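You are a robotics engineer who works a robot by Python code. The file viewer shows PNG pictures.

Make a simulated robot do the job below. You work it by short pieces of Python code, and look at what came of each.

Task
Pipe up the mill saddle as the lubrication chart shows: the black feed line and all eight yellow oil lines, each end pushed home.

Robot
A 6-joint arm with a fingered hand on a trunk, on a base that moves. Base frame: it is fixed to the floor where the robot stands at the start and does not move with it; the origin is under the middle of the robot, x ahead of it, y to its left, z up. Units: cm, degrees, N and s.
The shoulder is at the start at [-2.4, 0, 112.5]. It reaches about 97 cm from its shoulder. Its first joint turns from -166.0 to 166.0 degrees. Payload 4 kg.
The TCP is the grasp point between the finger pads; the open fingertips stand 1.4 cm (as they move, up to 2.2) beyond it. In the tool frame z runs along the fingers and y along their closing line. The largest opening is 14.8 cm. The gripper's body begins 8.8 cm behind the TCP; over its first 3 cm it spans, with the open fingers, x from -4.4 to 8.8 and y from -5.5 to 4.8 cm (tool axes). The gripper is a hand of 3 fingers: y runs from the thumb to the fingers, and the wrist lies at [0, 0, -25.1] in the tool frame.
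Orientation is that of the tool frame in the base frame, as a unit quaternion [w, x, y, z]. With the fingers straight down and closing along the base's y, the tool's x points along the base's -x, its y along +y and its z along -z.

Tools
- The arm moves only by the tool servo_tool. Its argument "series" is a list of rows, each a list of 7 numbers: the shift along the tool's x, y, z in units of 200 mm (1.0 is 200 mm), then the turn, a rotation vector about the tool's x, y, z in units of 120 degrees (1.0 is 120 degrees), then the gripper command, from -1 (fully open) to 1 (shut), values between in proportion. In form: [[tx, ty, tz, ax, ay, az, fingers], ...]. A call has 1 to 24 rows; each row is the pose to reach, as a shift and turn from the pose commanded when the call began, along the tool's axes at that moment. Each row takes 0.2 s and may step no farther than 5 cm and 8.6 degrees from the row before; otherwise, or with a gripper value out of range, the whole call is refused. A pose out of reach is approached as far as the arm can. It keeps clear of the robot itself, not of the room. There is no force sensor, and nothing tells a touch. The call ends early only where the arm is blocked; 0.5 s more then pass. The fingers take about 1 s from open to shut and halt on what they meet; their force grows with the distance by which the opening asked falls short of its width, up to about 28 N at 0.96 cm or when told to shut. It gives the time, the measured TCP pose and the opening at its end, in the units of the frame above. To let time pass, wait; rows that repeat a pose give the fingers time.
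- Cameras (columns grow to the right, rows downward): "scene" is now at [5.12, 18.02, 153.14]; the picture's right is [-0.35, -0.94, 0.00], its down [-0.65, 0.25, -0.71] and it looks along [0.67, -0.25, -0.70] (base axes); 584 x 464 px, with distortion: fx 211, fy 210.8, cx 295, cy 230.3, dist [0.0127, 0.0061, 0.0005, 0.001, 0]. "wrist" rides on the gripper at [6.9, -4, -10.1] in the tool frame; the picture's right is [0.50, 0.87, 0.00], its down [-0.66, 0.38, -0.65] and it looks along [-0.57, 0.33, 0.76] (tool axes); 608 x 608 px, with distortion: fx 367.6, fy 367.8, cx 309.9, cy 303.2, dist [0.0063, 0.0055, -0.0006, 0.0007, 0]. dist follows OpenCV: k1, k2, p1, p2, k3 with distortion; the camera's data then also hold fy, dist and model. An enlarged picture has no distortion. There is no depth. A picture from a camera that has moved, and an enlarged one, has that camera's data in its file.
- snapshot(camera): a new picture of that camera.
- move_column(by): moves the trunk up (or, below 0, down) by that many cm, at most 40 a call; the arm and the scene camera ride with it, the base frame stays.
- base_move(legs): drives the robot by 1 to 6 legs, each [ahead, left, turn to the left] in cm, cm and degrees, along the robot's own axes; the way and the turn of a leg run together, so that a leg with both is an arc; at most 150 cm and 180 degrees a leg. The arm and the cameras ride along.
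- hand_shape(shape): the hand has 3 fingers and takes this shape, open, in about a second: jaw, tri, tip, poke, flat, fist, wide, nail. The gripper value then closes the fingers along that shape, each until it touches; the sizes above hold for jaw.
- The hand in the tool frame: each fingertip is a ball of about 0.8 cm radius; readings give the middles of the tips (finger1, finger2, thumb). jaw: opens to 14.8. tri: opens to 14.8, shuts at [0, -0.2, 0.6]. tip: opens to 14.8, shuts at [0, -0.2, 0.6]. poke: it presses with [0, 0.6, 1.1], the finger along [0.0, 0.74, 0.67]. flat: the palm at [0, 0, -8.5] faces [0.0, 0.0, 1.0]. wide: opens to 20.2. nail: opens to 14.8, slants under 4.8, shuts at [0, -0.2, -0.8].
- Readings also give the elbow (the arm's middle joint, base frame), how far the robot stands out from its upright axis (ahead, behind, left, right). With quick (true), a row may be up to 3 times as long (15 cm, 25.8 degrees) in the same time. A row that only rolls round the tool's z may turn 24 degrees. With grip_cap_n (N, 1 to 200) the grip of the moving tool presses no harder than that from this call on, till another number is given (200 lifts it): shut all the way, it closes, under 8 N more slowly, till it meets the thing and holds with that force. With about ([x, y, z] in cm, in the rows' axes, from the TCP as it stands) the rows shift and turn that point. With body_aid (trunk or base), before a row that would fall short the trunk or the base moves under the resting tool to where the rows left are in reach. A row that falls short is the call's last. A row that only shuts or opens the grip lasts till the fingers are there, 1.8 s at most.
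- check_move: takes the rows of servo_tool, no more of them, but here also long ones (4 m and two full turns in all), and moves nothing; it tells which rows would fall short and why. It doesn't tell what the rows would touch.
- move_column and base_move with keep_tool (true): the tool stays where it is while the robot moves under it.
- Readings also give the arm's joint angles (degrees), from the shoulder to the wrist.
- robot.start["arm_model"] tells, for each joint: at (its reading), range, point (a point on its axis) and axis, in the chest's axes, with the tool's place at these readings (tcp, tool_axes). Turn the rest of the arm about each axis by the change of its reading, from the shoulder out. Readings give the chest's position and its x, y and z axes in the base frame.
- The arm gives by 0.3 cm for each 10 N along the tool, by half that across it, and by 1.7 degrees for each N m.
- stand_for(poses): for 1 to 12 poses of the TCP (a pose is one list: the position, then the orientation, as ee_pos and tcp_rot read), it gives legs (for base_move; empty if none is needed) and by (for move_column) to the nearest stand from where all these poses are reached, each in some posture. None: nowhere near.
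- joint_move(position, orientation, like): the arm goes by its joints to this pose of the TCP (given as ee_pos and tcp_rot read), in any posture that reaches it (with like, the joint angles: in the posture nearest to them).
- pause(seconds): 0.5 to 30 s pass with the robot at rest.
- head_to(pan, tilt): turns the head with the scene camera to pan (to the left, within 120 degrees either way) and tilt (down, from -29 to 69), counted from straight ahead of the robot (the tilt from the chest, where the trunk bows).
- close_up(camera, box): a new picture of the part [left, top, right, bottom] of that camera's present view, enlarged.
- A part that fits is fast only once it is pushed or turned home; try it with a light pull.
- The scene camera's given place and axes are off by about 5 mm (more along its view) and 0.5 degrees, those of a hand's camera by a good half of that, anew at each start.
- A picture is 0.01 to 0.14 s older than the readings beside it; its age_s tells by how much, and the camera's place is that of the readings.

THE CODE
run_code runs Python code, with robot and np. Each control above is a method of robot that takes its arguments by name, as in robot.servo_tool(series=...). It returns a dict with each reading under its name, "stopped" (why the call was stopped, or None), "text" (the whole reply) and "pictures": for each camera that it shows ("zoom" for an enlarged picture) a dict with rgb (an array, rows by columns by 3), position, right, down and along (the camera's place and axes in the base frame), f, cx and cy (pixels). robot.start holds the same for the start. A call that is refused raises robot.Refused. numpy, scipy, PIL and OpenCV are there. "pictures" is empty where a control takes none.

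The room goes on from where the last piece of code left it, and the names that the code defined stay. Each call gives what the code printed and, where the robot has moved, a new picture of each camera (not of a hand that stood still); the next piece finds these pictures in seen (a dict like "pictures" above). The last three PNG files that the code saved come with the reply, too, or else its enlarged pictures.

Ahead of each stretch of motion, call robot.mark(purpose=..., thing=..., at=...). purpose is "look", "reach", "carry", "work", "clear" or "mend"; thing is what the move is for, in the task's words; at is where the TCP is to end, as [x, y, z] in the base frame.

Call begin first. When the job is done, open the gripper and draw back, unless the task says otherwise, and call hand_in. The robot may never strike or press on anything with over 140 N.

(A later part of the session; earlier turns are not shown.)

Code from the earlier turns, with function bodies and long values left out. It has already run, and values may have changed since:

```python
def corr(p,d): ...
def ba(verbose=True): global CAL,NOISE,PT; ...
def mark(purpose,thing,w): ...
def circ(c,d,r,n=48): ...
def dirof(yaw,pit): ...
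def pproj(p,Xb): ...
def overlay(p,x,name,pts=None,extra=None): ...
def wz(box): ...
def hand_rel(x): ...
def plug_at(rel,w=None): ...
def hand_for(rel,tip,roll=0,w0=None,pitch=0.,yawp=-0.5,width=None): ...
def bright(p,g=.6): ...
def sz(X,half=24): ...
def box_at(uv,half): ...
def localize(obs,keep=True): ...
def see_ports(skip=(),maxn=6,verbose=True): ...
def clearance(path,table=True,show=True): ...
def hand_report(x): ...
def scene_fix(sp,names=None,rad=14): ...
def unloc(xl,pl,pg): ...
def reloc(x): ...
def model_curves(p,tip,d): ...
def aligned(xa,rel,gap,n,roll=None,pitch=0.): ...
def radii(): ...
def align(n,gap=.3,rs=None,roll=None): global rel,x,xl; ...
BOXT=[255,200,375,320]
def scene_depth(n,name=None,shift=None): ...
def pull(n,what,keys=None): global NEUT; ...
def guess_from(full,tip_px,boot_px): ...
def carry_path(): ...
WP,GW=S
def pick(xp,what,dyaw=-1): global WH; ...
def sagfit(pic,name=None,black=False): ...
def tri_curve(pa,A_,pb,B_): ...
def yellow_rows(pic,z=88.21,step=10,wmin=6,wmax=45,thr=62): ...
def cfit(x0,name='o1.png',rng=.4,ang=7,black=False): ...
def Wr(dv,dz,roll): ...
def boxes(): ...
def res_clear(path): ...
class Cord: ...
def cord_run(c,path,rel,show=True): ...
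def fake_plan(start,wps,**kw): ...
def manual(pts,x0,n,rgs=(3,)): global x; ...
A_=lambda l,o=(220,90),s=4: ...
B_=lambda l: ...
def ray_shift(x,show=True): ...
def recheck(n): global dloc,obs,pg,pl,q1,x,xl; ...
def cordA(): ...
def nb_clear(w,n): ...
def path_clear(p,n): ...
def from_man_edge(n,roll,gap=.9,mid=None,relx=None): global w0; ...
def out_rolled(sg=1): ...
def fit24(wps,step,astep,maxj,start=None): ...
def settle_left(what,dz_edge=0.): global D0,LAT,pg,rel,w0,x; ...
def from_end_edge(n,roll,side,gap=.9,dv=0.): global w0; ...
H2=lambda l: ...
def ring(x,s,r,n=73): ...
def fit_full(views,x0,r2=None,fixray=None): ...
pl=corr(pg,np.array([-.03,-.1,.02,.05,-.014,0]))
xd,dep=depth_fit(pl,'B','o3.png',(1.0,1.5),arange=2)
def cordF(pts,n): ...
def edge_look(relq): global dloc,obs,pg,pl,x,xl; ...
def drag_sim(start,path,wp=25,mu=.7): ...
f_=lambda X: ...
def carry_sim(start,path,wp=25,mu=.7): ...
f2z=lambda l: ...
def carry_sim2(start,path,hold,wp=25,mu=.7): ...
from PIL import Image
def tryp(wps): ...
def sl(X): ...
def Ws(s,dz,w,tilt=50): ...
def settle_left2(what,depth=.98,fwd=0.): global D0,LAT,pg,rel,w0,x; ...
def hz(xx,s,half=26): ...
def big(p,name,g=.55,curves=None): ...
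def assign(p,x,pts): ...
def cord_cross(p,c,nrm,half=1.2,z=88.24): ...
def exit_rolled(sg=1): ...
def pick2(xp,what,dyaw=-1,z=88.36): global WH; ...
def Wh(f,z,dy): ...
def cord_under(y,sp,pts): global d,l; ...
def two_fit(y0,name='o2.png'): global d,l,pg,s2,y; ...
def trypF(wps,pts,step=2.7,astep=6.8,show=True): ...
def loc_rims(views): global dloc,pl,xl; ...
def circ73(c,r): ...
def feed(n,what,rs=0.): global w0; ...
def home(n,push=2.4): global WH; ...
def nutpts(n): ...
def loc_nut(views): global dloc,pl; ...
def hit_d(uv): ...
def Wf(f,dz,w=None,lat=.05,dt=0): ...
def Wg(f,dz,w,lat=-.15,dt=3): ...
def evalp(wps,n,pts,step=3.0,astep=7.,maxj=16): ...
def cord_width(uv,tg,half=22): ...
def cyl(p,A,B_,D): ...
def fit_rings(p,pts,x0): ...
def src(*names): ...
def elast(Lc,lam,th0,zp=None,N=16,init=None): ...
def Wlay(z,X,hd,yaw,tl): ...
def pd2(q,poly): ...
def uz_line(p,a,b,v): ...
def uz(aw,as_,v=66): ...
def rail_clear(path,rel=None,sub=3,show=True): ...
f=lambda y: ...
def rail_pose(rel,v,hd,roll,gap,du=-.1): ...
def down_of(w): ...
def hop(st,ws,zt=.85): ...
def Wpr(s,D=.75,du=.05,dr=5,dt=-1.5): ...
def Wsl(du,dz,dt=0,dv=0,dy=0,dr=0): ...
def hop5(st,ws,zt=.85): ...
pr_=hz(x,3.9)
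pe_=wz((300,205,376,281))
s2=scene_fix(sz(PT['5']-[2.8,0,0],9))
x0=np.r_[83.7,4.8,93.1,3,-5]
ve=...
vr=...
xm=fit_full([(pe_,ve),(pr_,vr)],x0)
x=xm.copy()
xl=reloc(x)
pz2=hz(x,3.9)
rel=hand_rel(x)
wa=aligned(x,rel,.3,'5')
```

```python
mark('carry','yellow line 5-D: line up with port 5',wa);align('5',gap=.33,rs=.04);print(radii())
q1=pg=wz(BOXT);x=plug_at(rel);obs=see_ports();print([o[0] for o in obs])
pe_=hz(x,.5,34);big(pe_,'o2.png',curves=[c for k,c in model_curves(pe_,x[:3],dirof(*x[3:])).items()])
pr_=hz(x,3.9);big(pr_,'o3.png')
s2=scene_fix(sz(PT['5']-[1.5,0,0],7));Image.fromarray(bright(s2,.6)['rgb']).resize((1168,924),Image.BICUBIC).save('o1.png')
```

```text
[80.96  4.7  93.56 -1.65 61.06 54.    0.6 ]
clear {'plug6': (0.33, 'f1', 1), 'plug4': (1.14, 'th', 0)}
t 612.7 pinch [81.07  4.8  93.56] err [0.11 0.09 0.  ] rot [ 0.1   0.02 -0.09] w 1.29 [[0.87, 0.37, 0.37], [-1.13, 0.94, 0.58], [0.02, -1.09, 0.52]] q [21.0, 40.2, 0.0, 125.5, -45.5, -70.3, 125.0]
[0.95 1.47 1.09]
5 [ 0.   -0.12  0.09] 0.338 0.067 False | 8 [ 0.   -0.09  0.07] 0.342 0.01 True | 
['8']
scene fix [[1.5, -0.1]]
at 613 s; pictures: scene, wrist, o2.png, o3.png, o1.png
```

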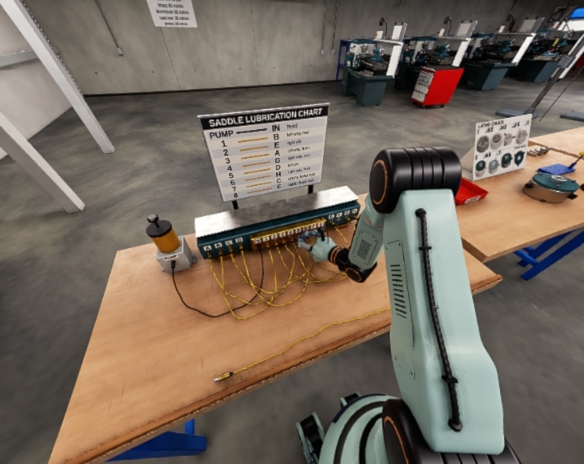

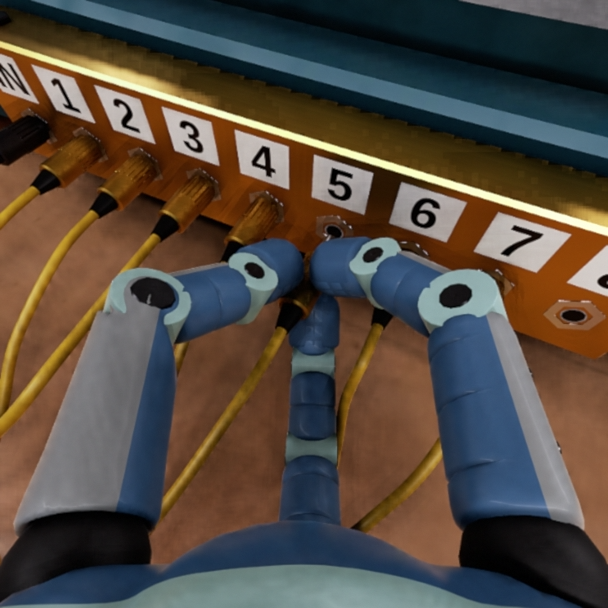

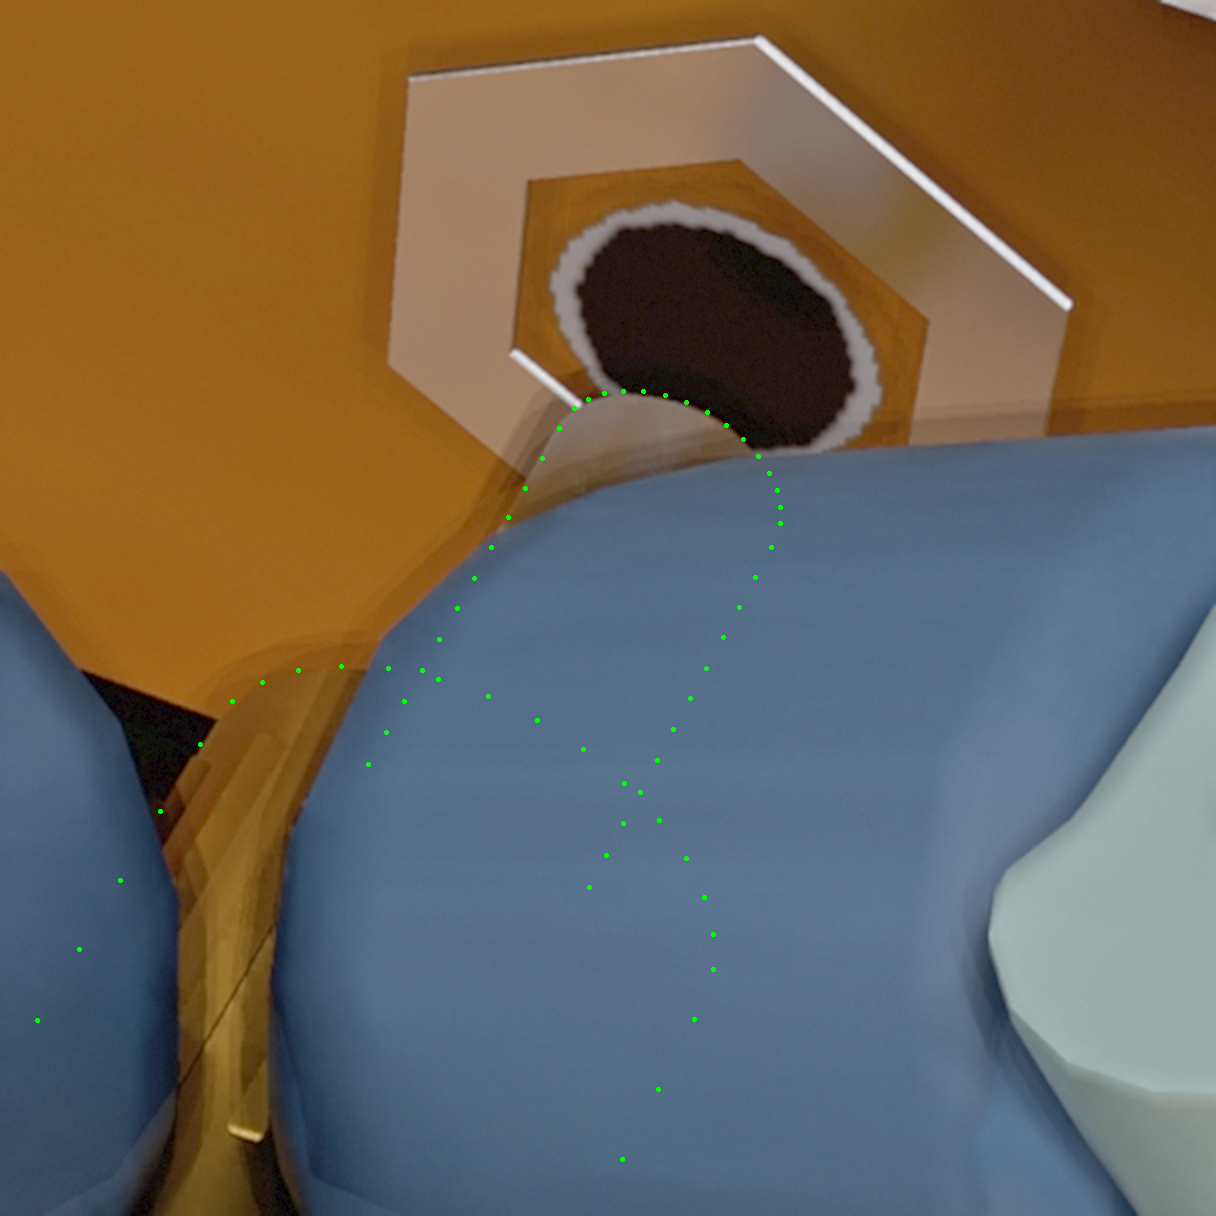

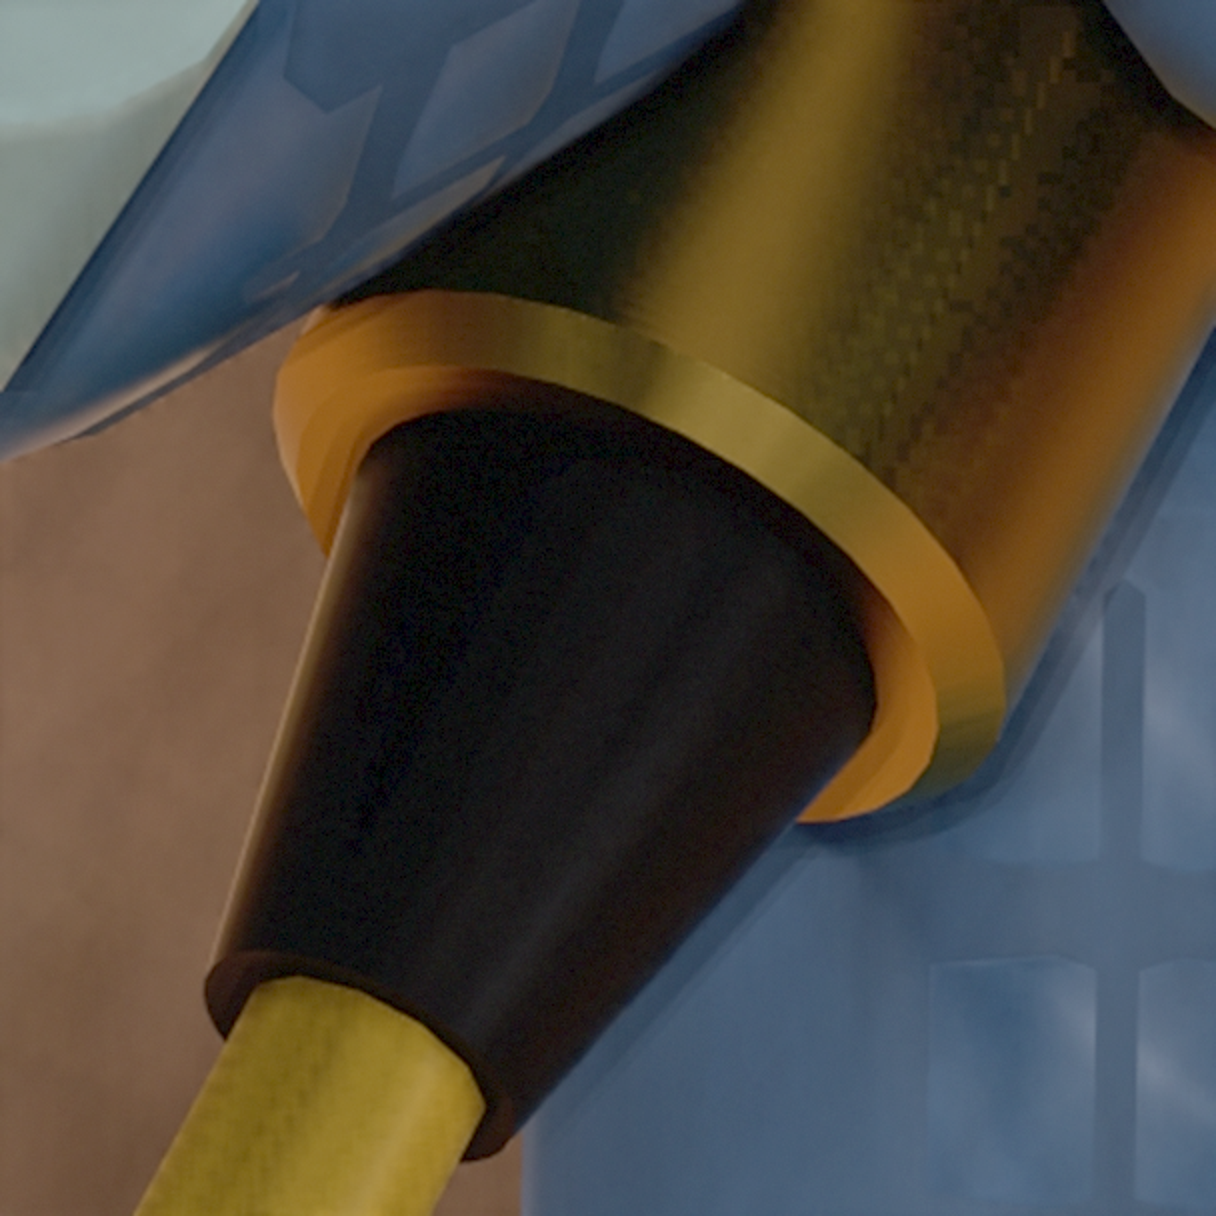

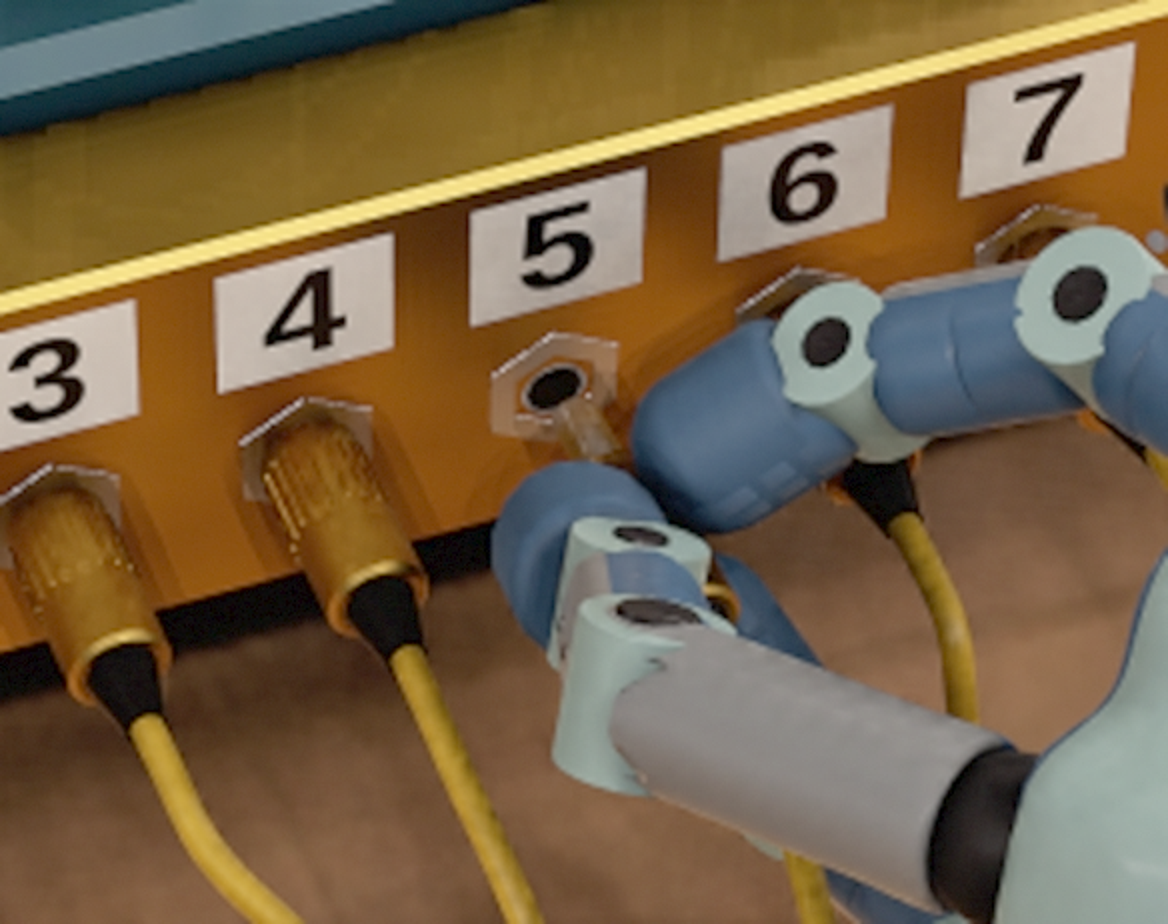

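```python
full=wz((0,0,608,608));p8=wz(box_at(pproj(full,PT['8'])[0],36));big(p8,'o2.png')
loc_nut([('5',pe_,([(409,80),(757,43),(1067,309),(388,366)],[(527,181),(740,160),(929,320),(517,350)]))])
xl=reloc(x);print('tip to hole',(PT['5']-xl[:3]).round(2),xl[3:].round(1))
overlay(bright(s2,.6),xl,'o3.png',extra=[circ(PT['5'],np.array([1.,0,0]),.345)])
dloc=localize(obs);pl2=corr(pg,dloc);print((PT['5']-unloc(x,pg,pl2)[:3]).round(2))
```

```text
loc [-0.11   0.021  0.002 -0.006 -0.044 -0.003] 0.38 [[0, 1, 2, 5, 6, 7, 8, 11]]
tip to hole [0.41 0.06 0.01] [-0.4 -0.2]
loc [-0.084  0.005  0.06  -0.001 -0.04   0.002] sd [0.045 0.024 0.059] chi [-0.2  0. ]
[0.36 0.07 0.05]
at 613 s; pictures: o2.png, o3.png
```

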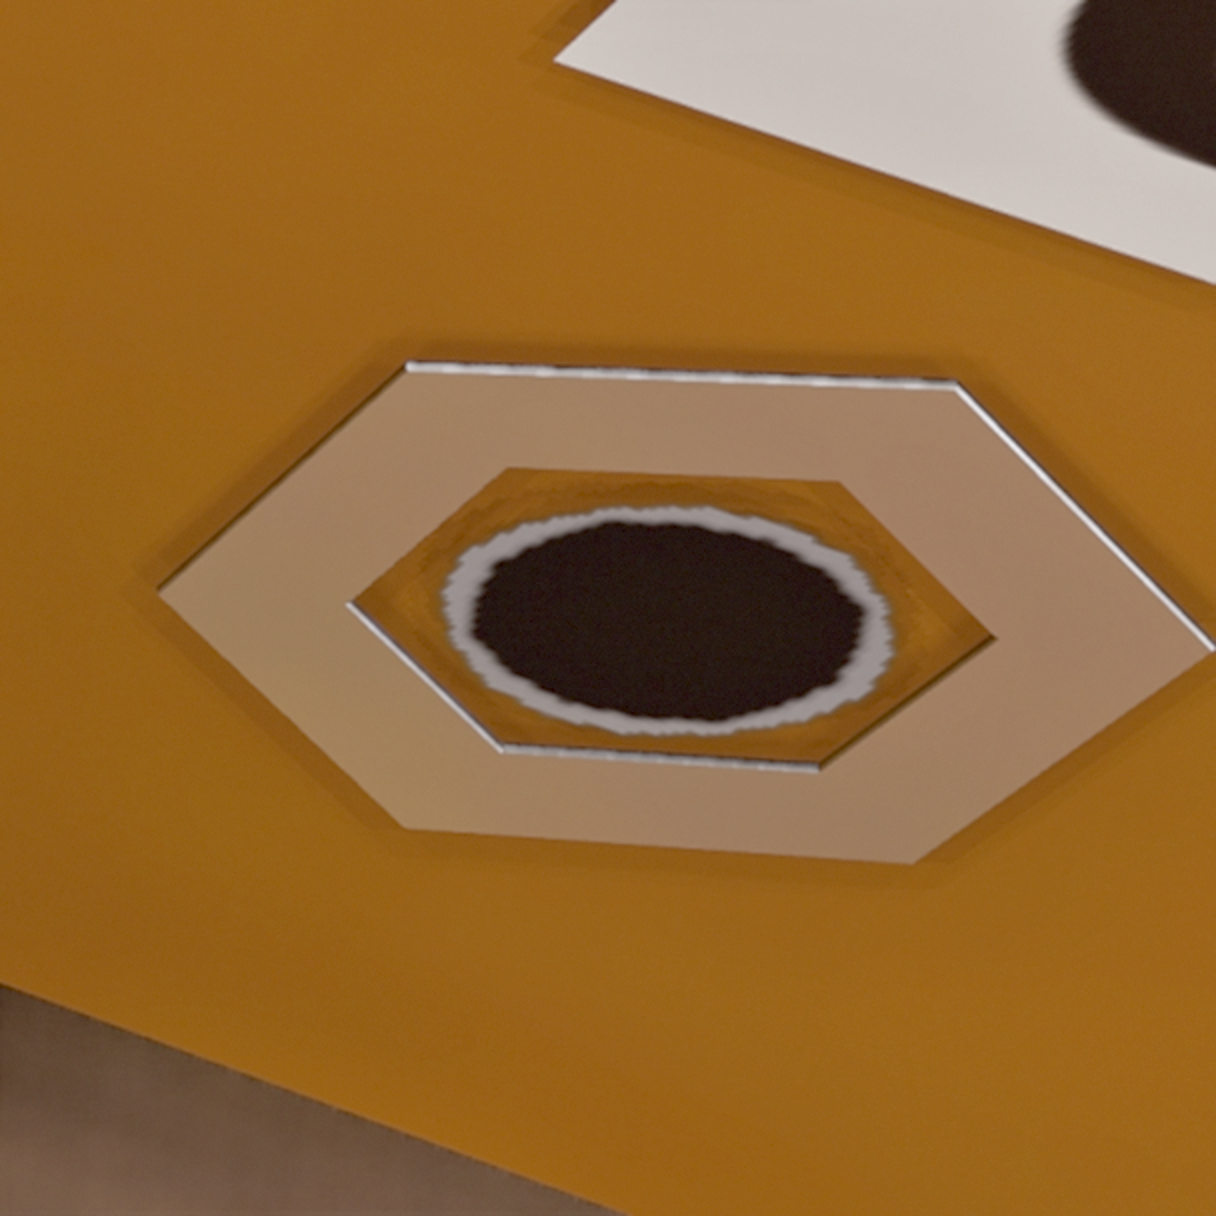

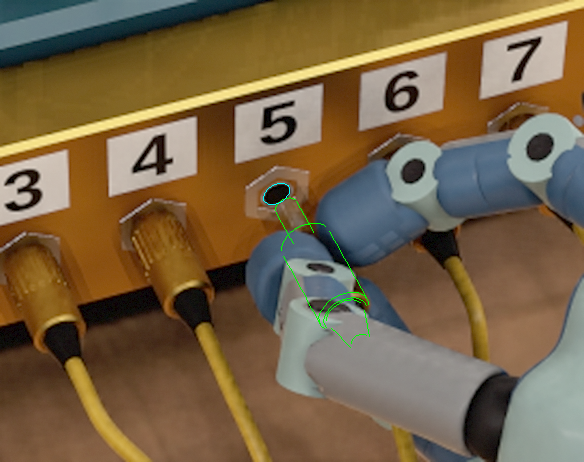

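```python
loc_nut([('5',pe_,([(409,80),(757,43),(1067,309),(388,366)],[(527,181),(740,160),(929,320),(517,350)])),('8',p8,([(408,371),(955,389),(912,862),(403,827),(160,596)],[(507,467),(838,482),(995,635),(354,599)]))])
xl=reloc(x);print('tip to hole',(PT['5']-xl[:3]).round(2),xl[3:].round(1))
e=PT['5']-xl[:3]
if np.hypot(e[1],e[2])<.12:
    feed('5','yellow line 5-D',rs=0.);print(dep,radii());pt_=hz(unloc(xd,pl,pg),.9,34);big(pt_,'o2.png')
    s2=scene_fix(sz(PT['5']-[1.5,0,0],7));Image.fromarray(bright(s2,.6)['rgb']).resize((1168,924),Image.BICUBIC).save('o3.png')
```

```text
loc [-0.104  0.015  0.032 -0.005 -0.053 -0.042] 0.44 [[0, 1, 2, 5, 6, 7, 8, 11], [0, 1, 3, 4, 5, 6, 7, 8, 11]]
tip to hole [0.39 0.06 0.03] [-0.4 -0.2]
t 613.7 pinch [81.74  4.8  93.7 ] err [-0.21  0.04  0.11] rot [ 0.1   0.02 -0.09] w 1.3 [[0.87, 0.37, 0.37], [-1.13, 0.94, 0.58], [0.02, -1.09, 0.52]] q [20.6, 40.4, 0.0, 124.1, -45.2, -69.3, 125.7]
loc [-0.141  0.016  0.098 -0.002 -0.064  0.007] sd [0.044 0.024 0.059] chi [-0.3  0. ]
5 depth 0.39 yaw,pitch [0.9 1.3] off [ 0.02 -0.01] score 0.33
f1 [2.4  0.34 1.14] | f2 [ 2.96 -1.13 -0.23] | th [ 2.93  1.2  -0.22] rel tilt 61.9 rel yaw 2.3
cam [ 74.62   1.4  105.3 ]
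0.388396816809369 [0.95 1.47 1.09]
scene fix []
at 614 s; pictures: scene, wrist, o1.png, o2.png, o3.png
```

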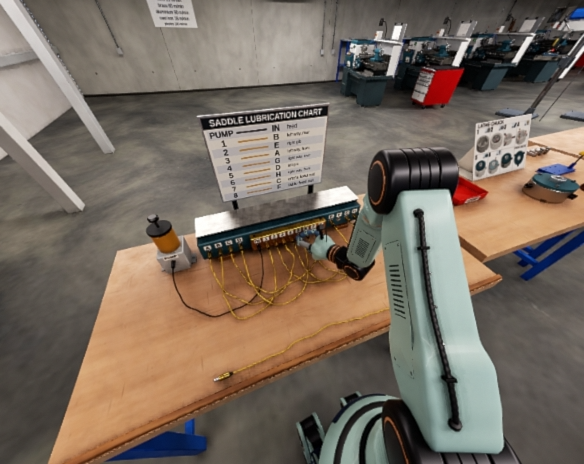

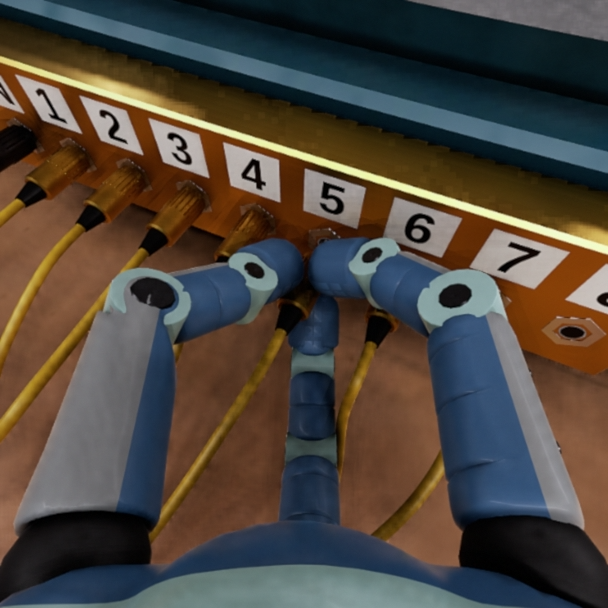

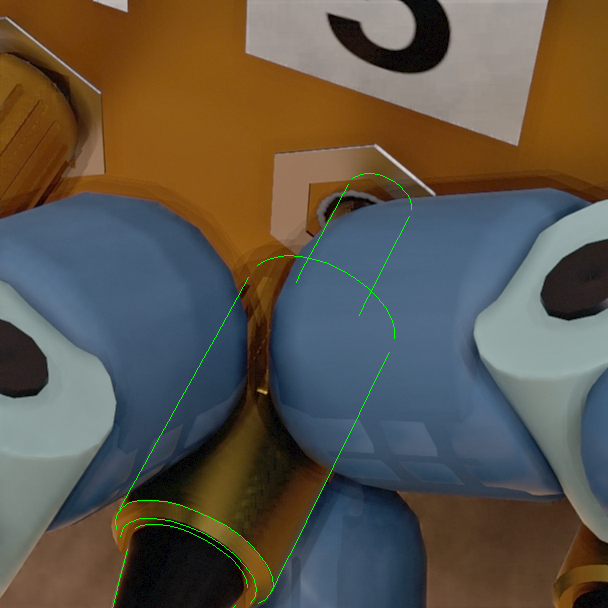

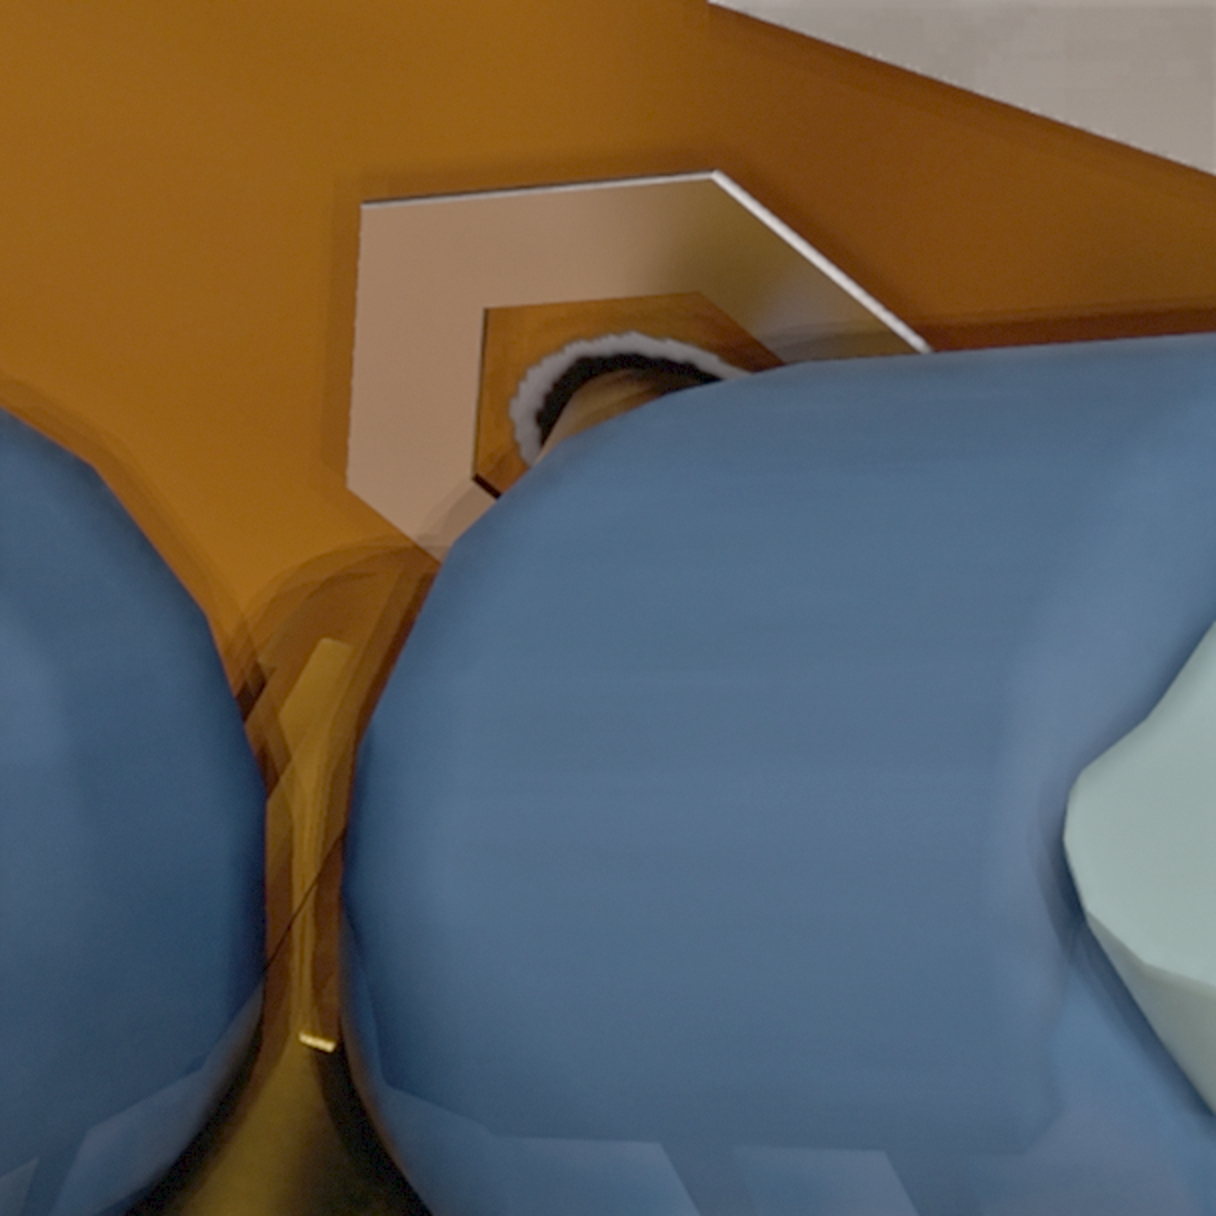

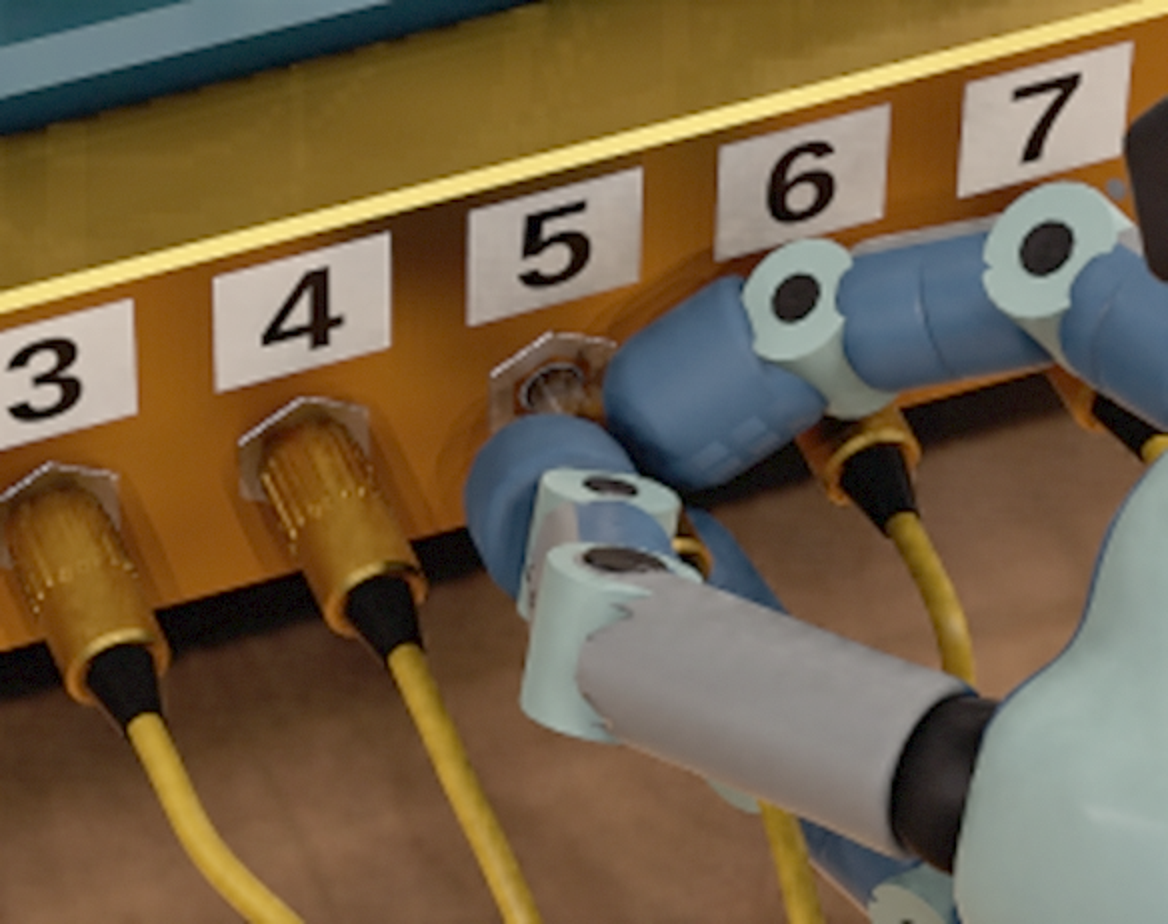

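```python
home('5',2.35);print(dep,radii());pt_=hz(unloc(xd,pl,pg),2.4,50);big(pt_,'o1.png')
s2=scene_fix(sz(PT['5']-[1.5,0,0],7));Image.fromarray(bright(s2,.6)['rgb']).resize((1168,924),Image.BICUBIC).save('o3.png')
```

```text
t 614.9 pinch [82.94  4.59 93.69] err [-0.76 -0.29  0.21] rot [ 0.13  0.08 -0.34] w 1.31 [[0.74, 0.3, 0.2], [-1.25, 0.69, 0.46], [-0.02, -1.07, 0.38]] q [20.0, 40.9, 0.0, 121.9, -45.0, -68.0, 127.0]
loc [-0.13   0.076  0.079 -0.019 -0.054  0.021] sd [0.044 0.024 0.059] chi [-0.3  0.1]
5 depth 1.39 yaw,pitch [3.3 4. ] off [ 0.02 -0.  ] score 0.34
f1 [2.48 0.22 1.26] | f2 [ 3.09 -1.06 -0.22] | th [ 2.85  1.07 -0.01] rel tilt 62.5 rel yaw 6.1
cam [ 75.75   1.27 105.28]
1.385078541651422 [0.8  1.43 1.07]
scene fix []
at 615 s; pictures: scene, wrist, o2.png, o1.png, o3.png
```

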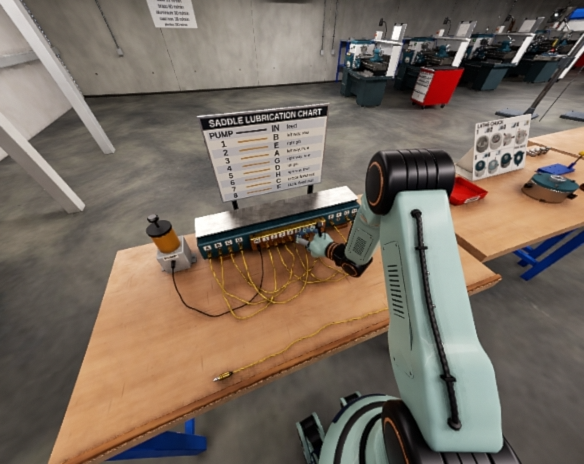

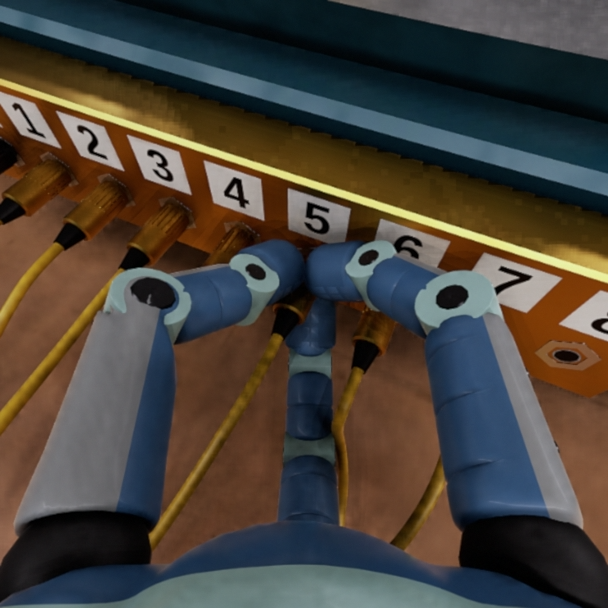

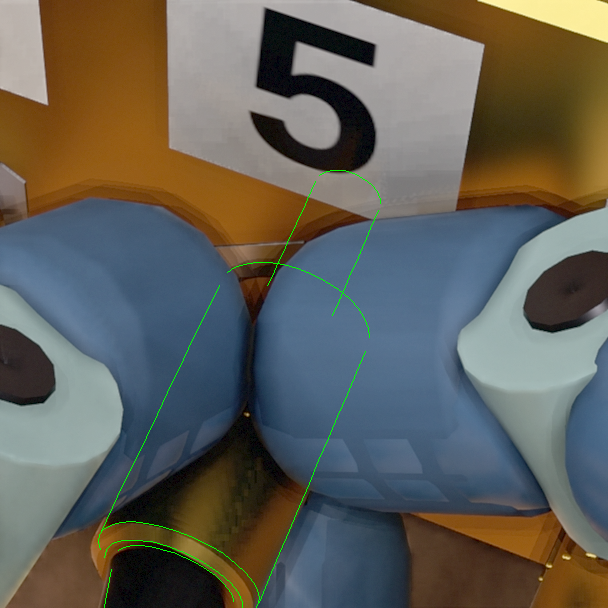

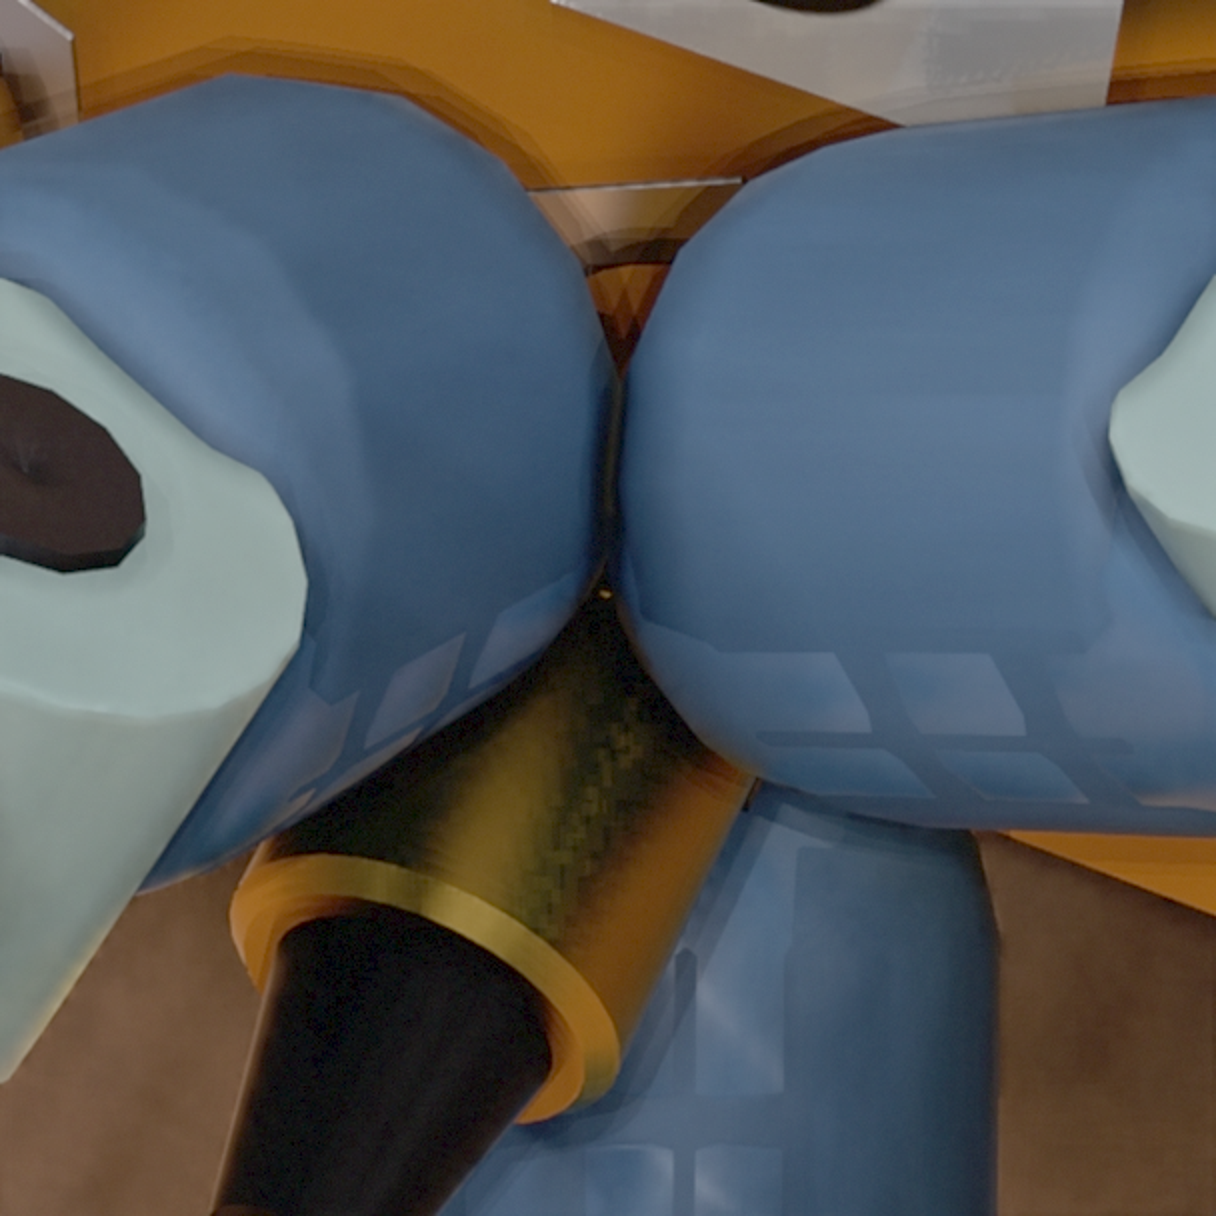

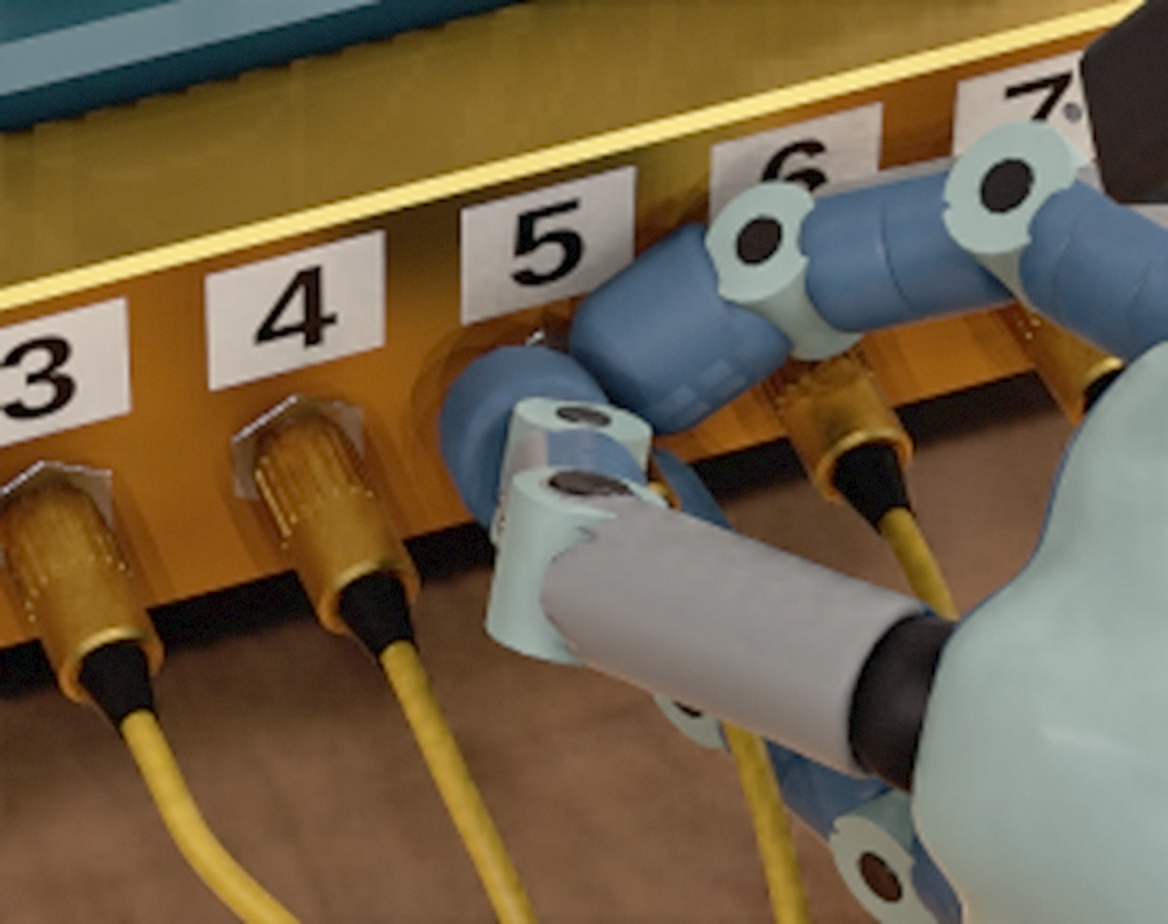

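```python
print(pull('5','yellow line 5-D'),dep,radii());pt_=hz(unloc(xd,pl,pg),2.4,50);big(pt_,'o1.png')
s2=scene_fix(sz(PT['5']-[1.5,0,0],7));Image.fromarray(bright(s2,.6)['rgb']).resize((1168,924),Image.BICUBIC).save('o2.png')
```

```text
t 615.6 pinch [82.7   4.55 93.74] err [ 0.24 -0.22  0.15] rot [ 0.12 -0.1  -0.29] w 1.18 [[0.75, 0.31, 0.33], [-1.28, 0.76, 0.62], [-0.05, -1.12, 0.49]] q [20.3, 40.8, 0.0, 122.7, -45.1, -68.6, 126.5]
loc [-0.128 -0.063  0.097  0.023 -0.057 -0.008] sd [0.043 0.024 0.059] chi [-0.2 -0.1]
5 depth 1.51 yaw,pitch [2.2 5.6] off [ 0. -0.] score 0.33
f1 [2.54 0.33 1.3 ] | f2 [ 3.19 -1.01 -0.18] | th [ 2.99  1.23 -0.01] rel tilt 60.8 rel yaw 6.5
cam [ 75.63   1.23 105.26]
True 1.5066508115890658 [0.81 1.49 1.12]
scene fix []
at 616 s; pictures: scene, wrist, o3.png, o1.png, o2.png
```

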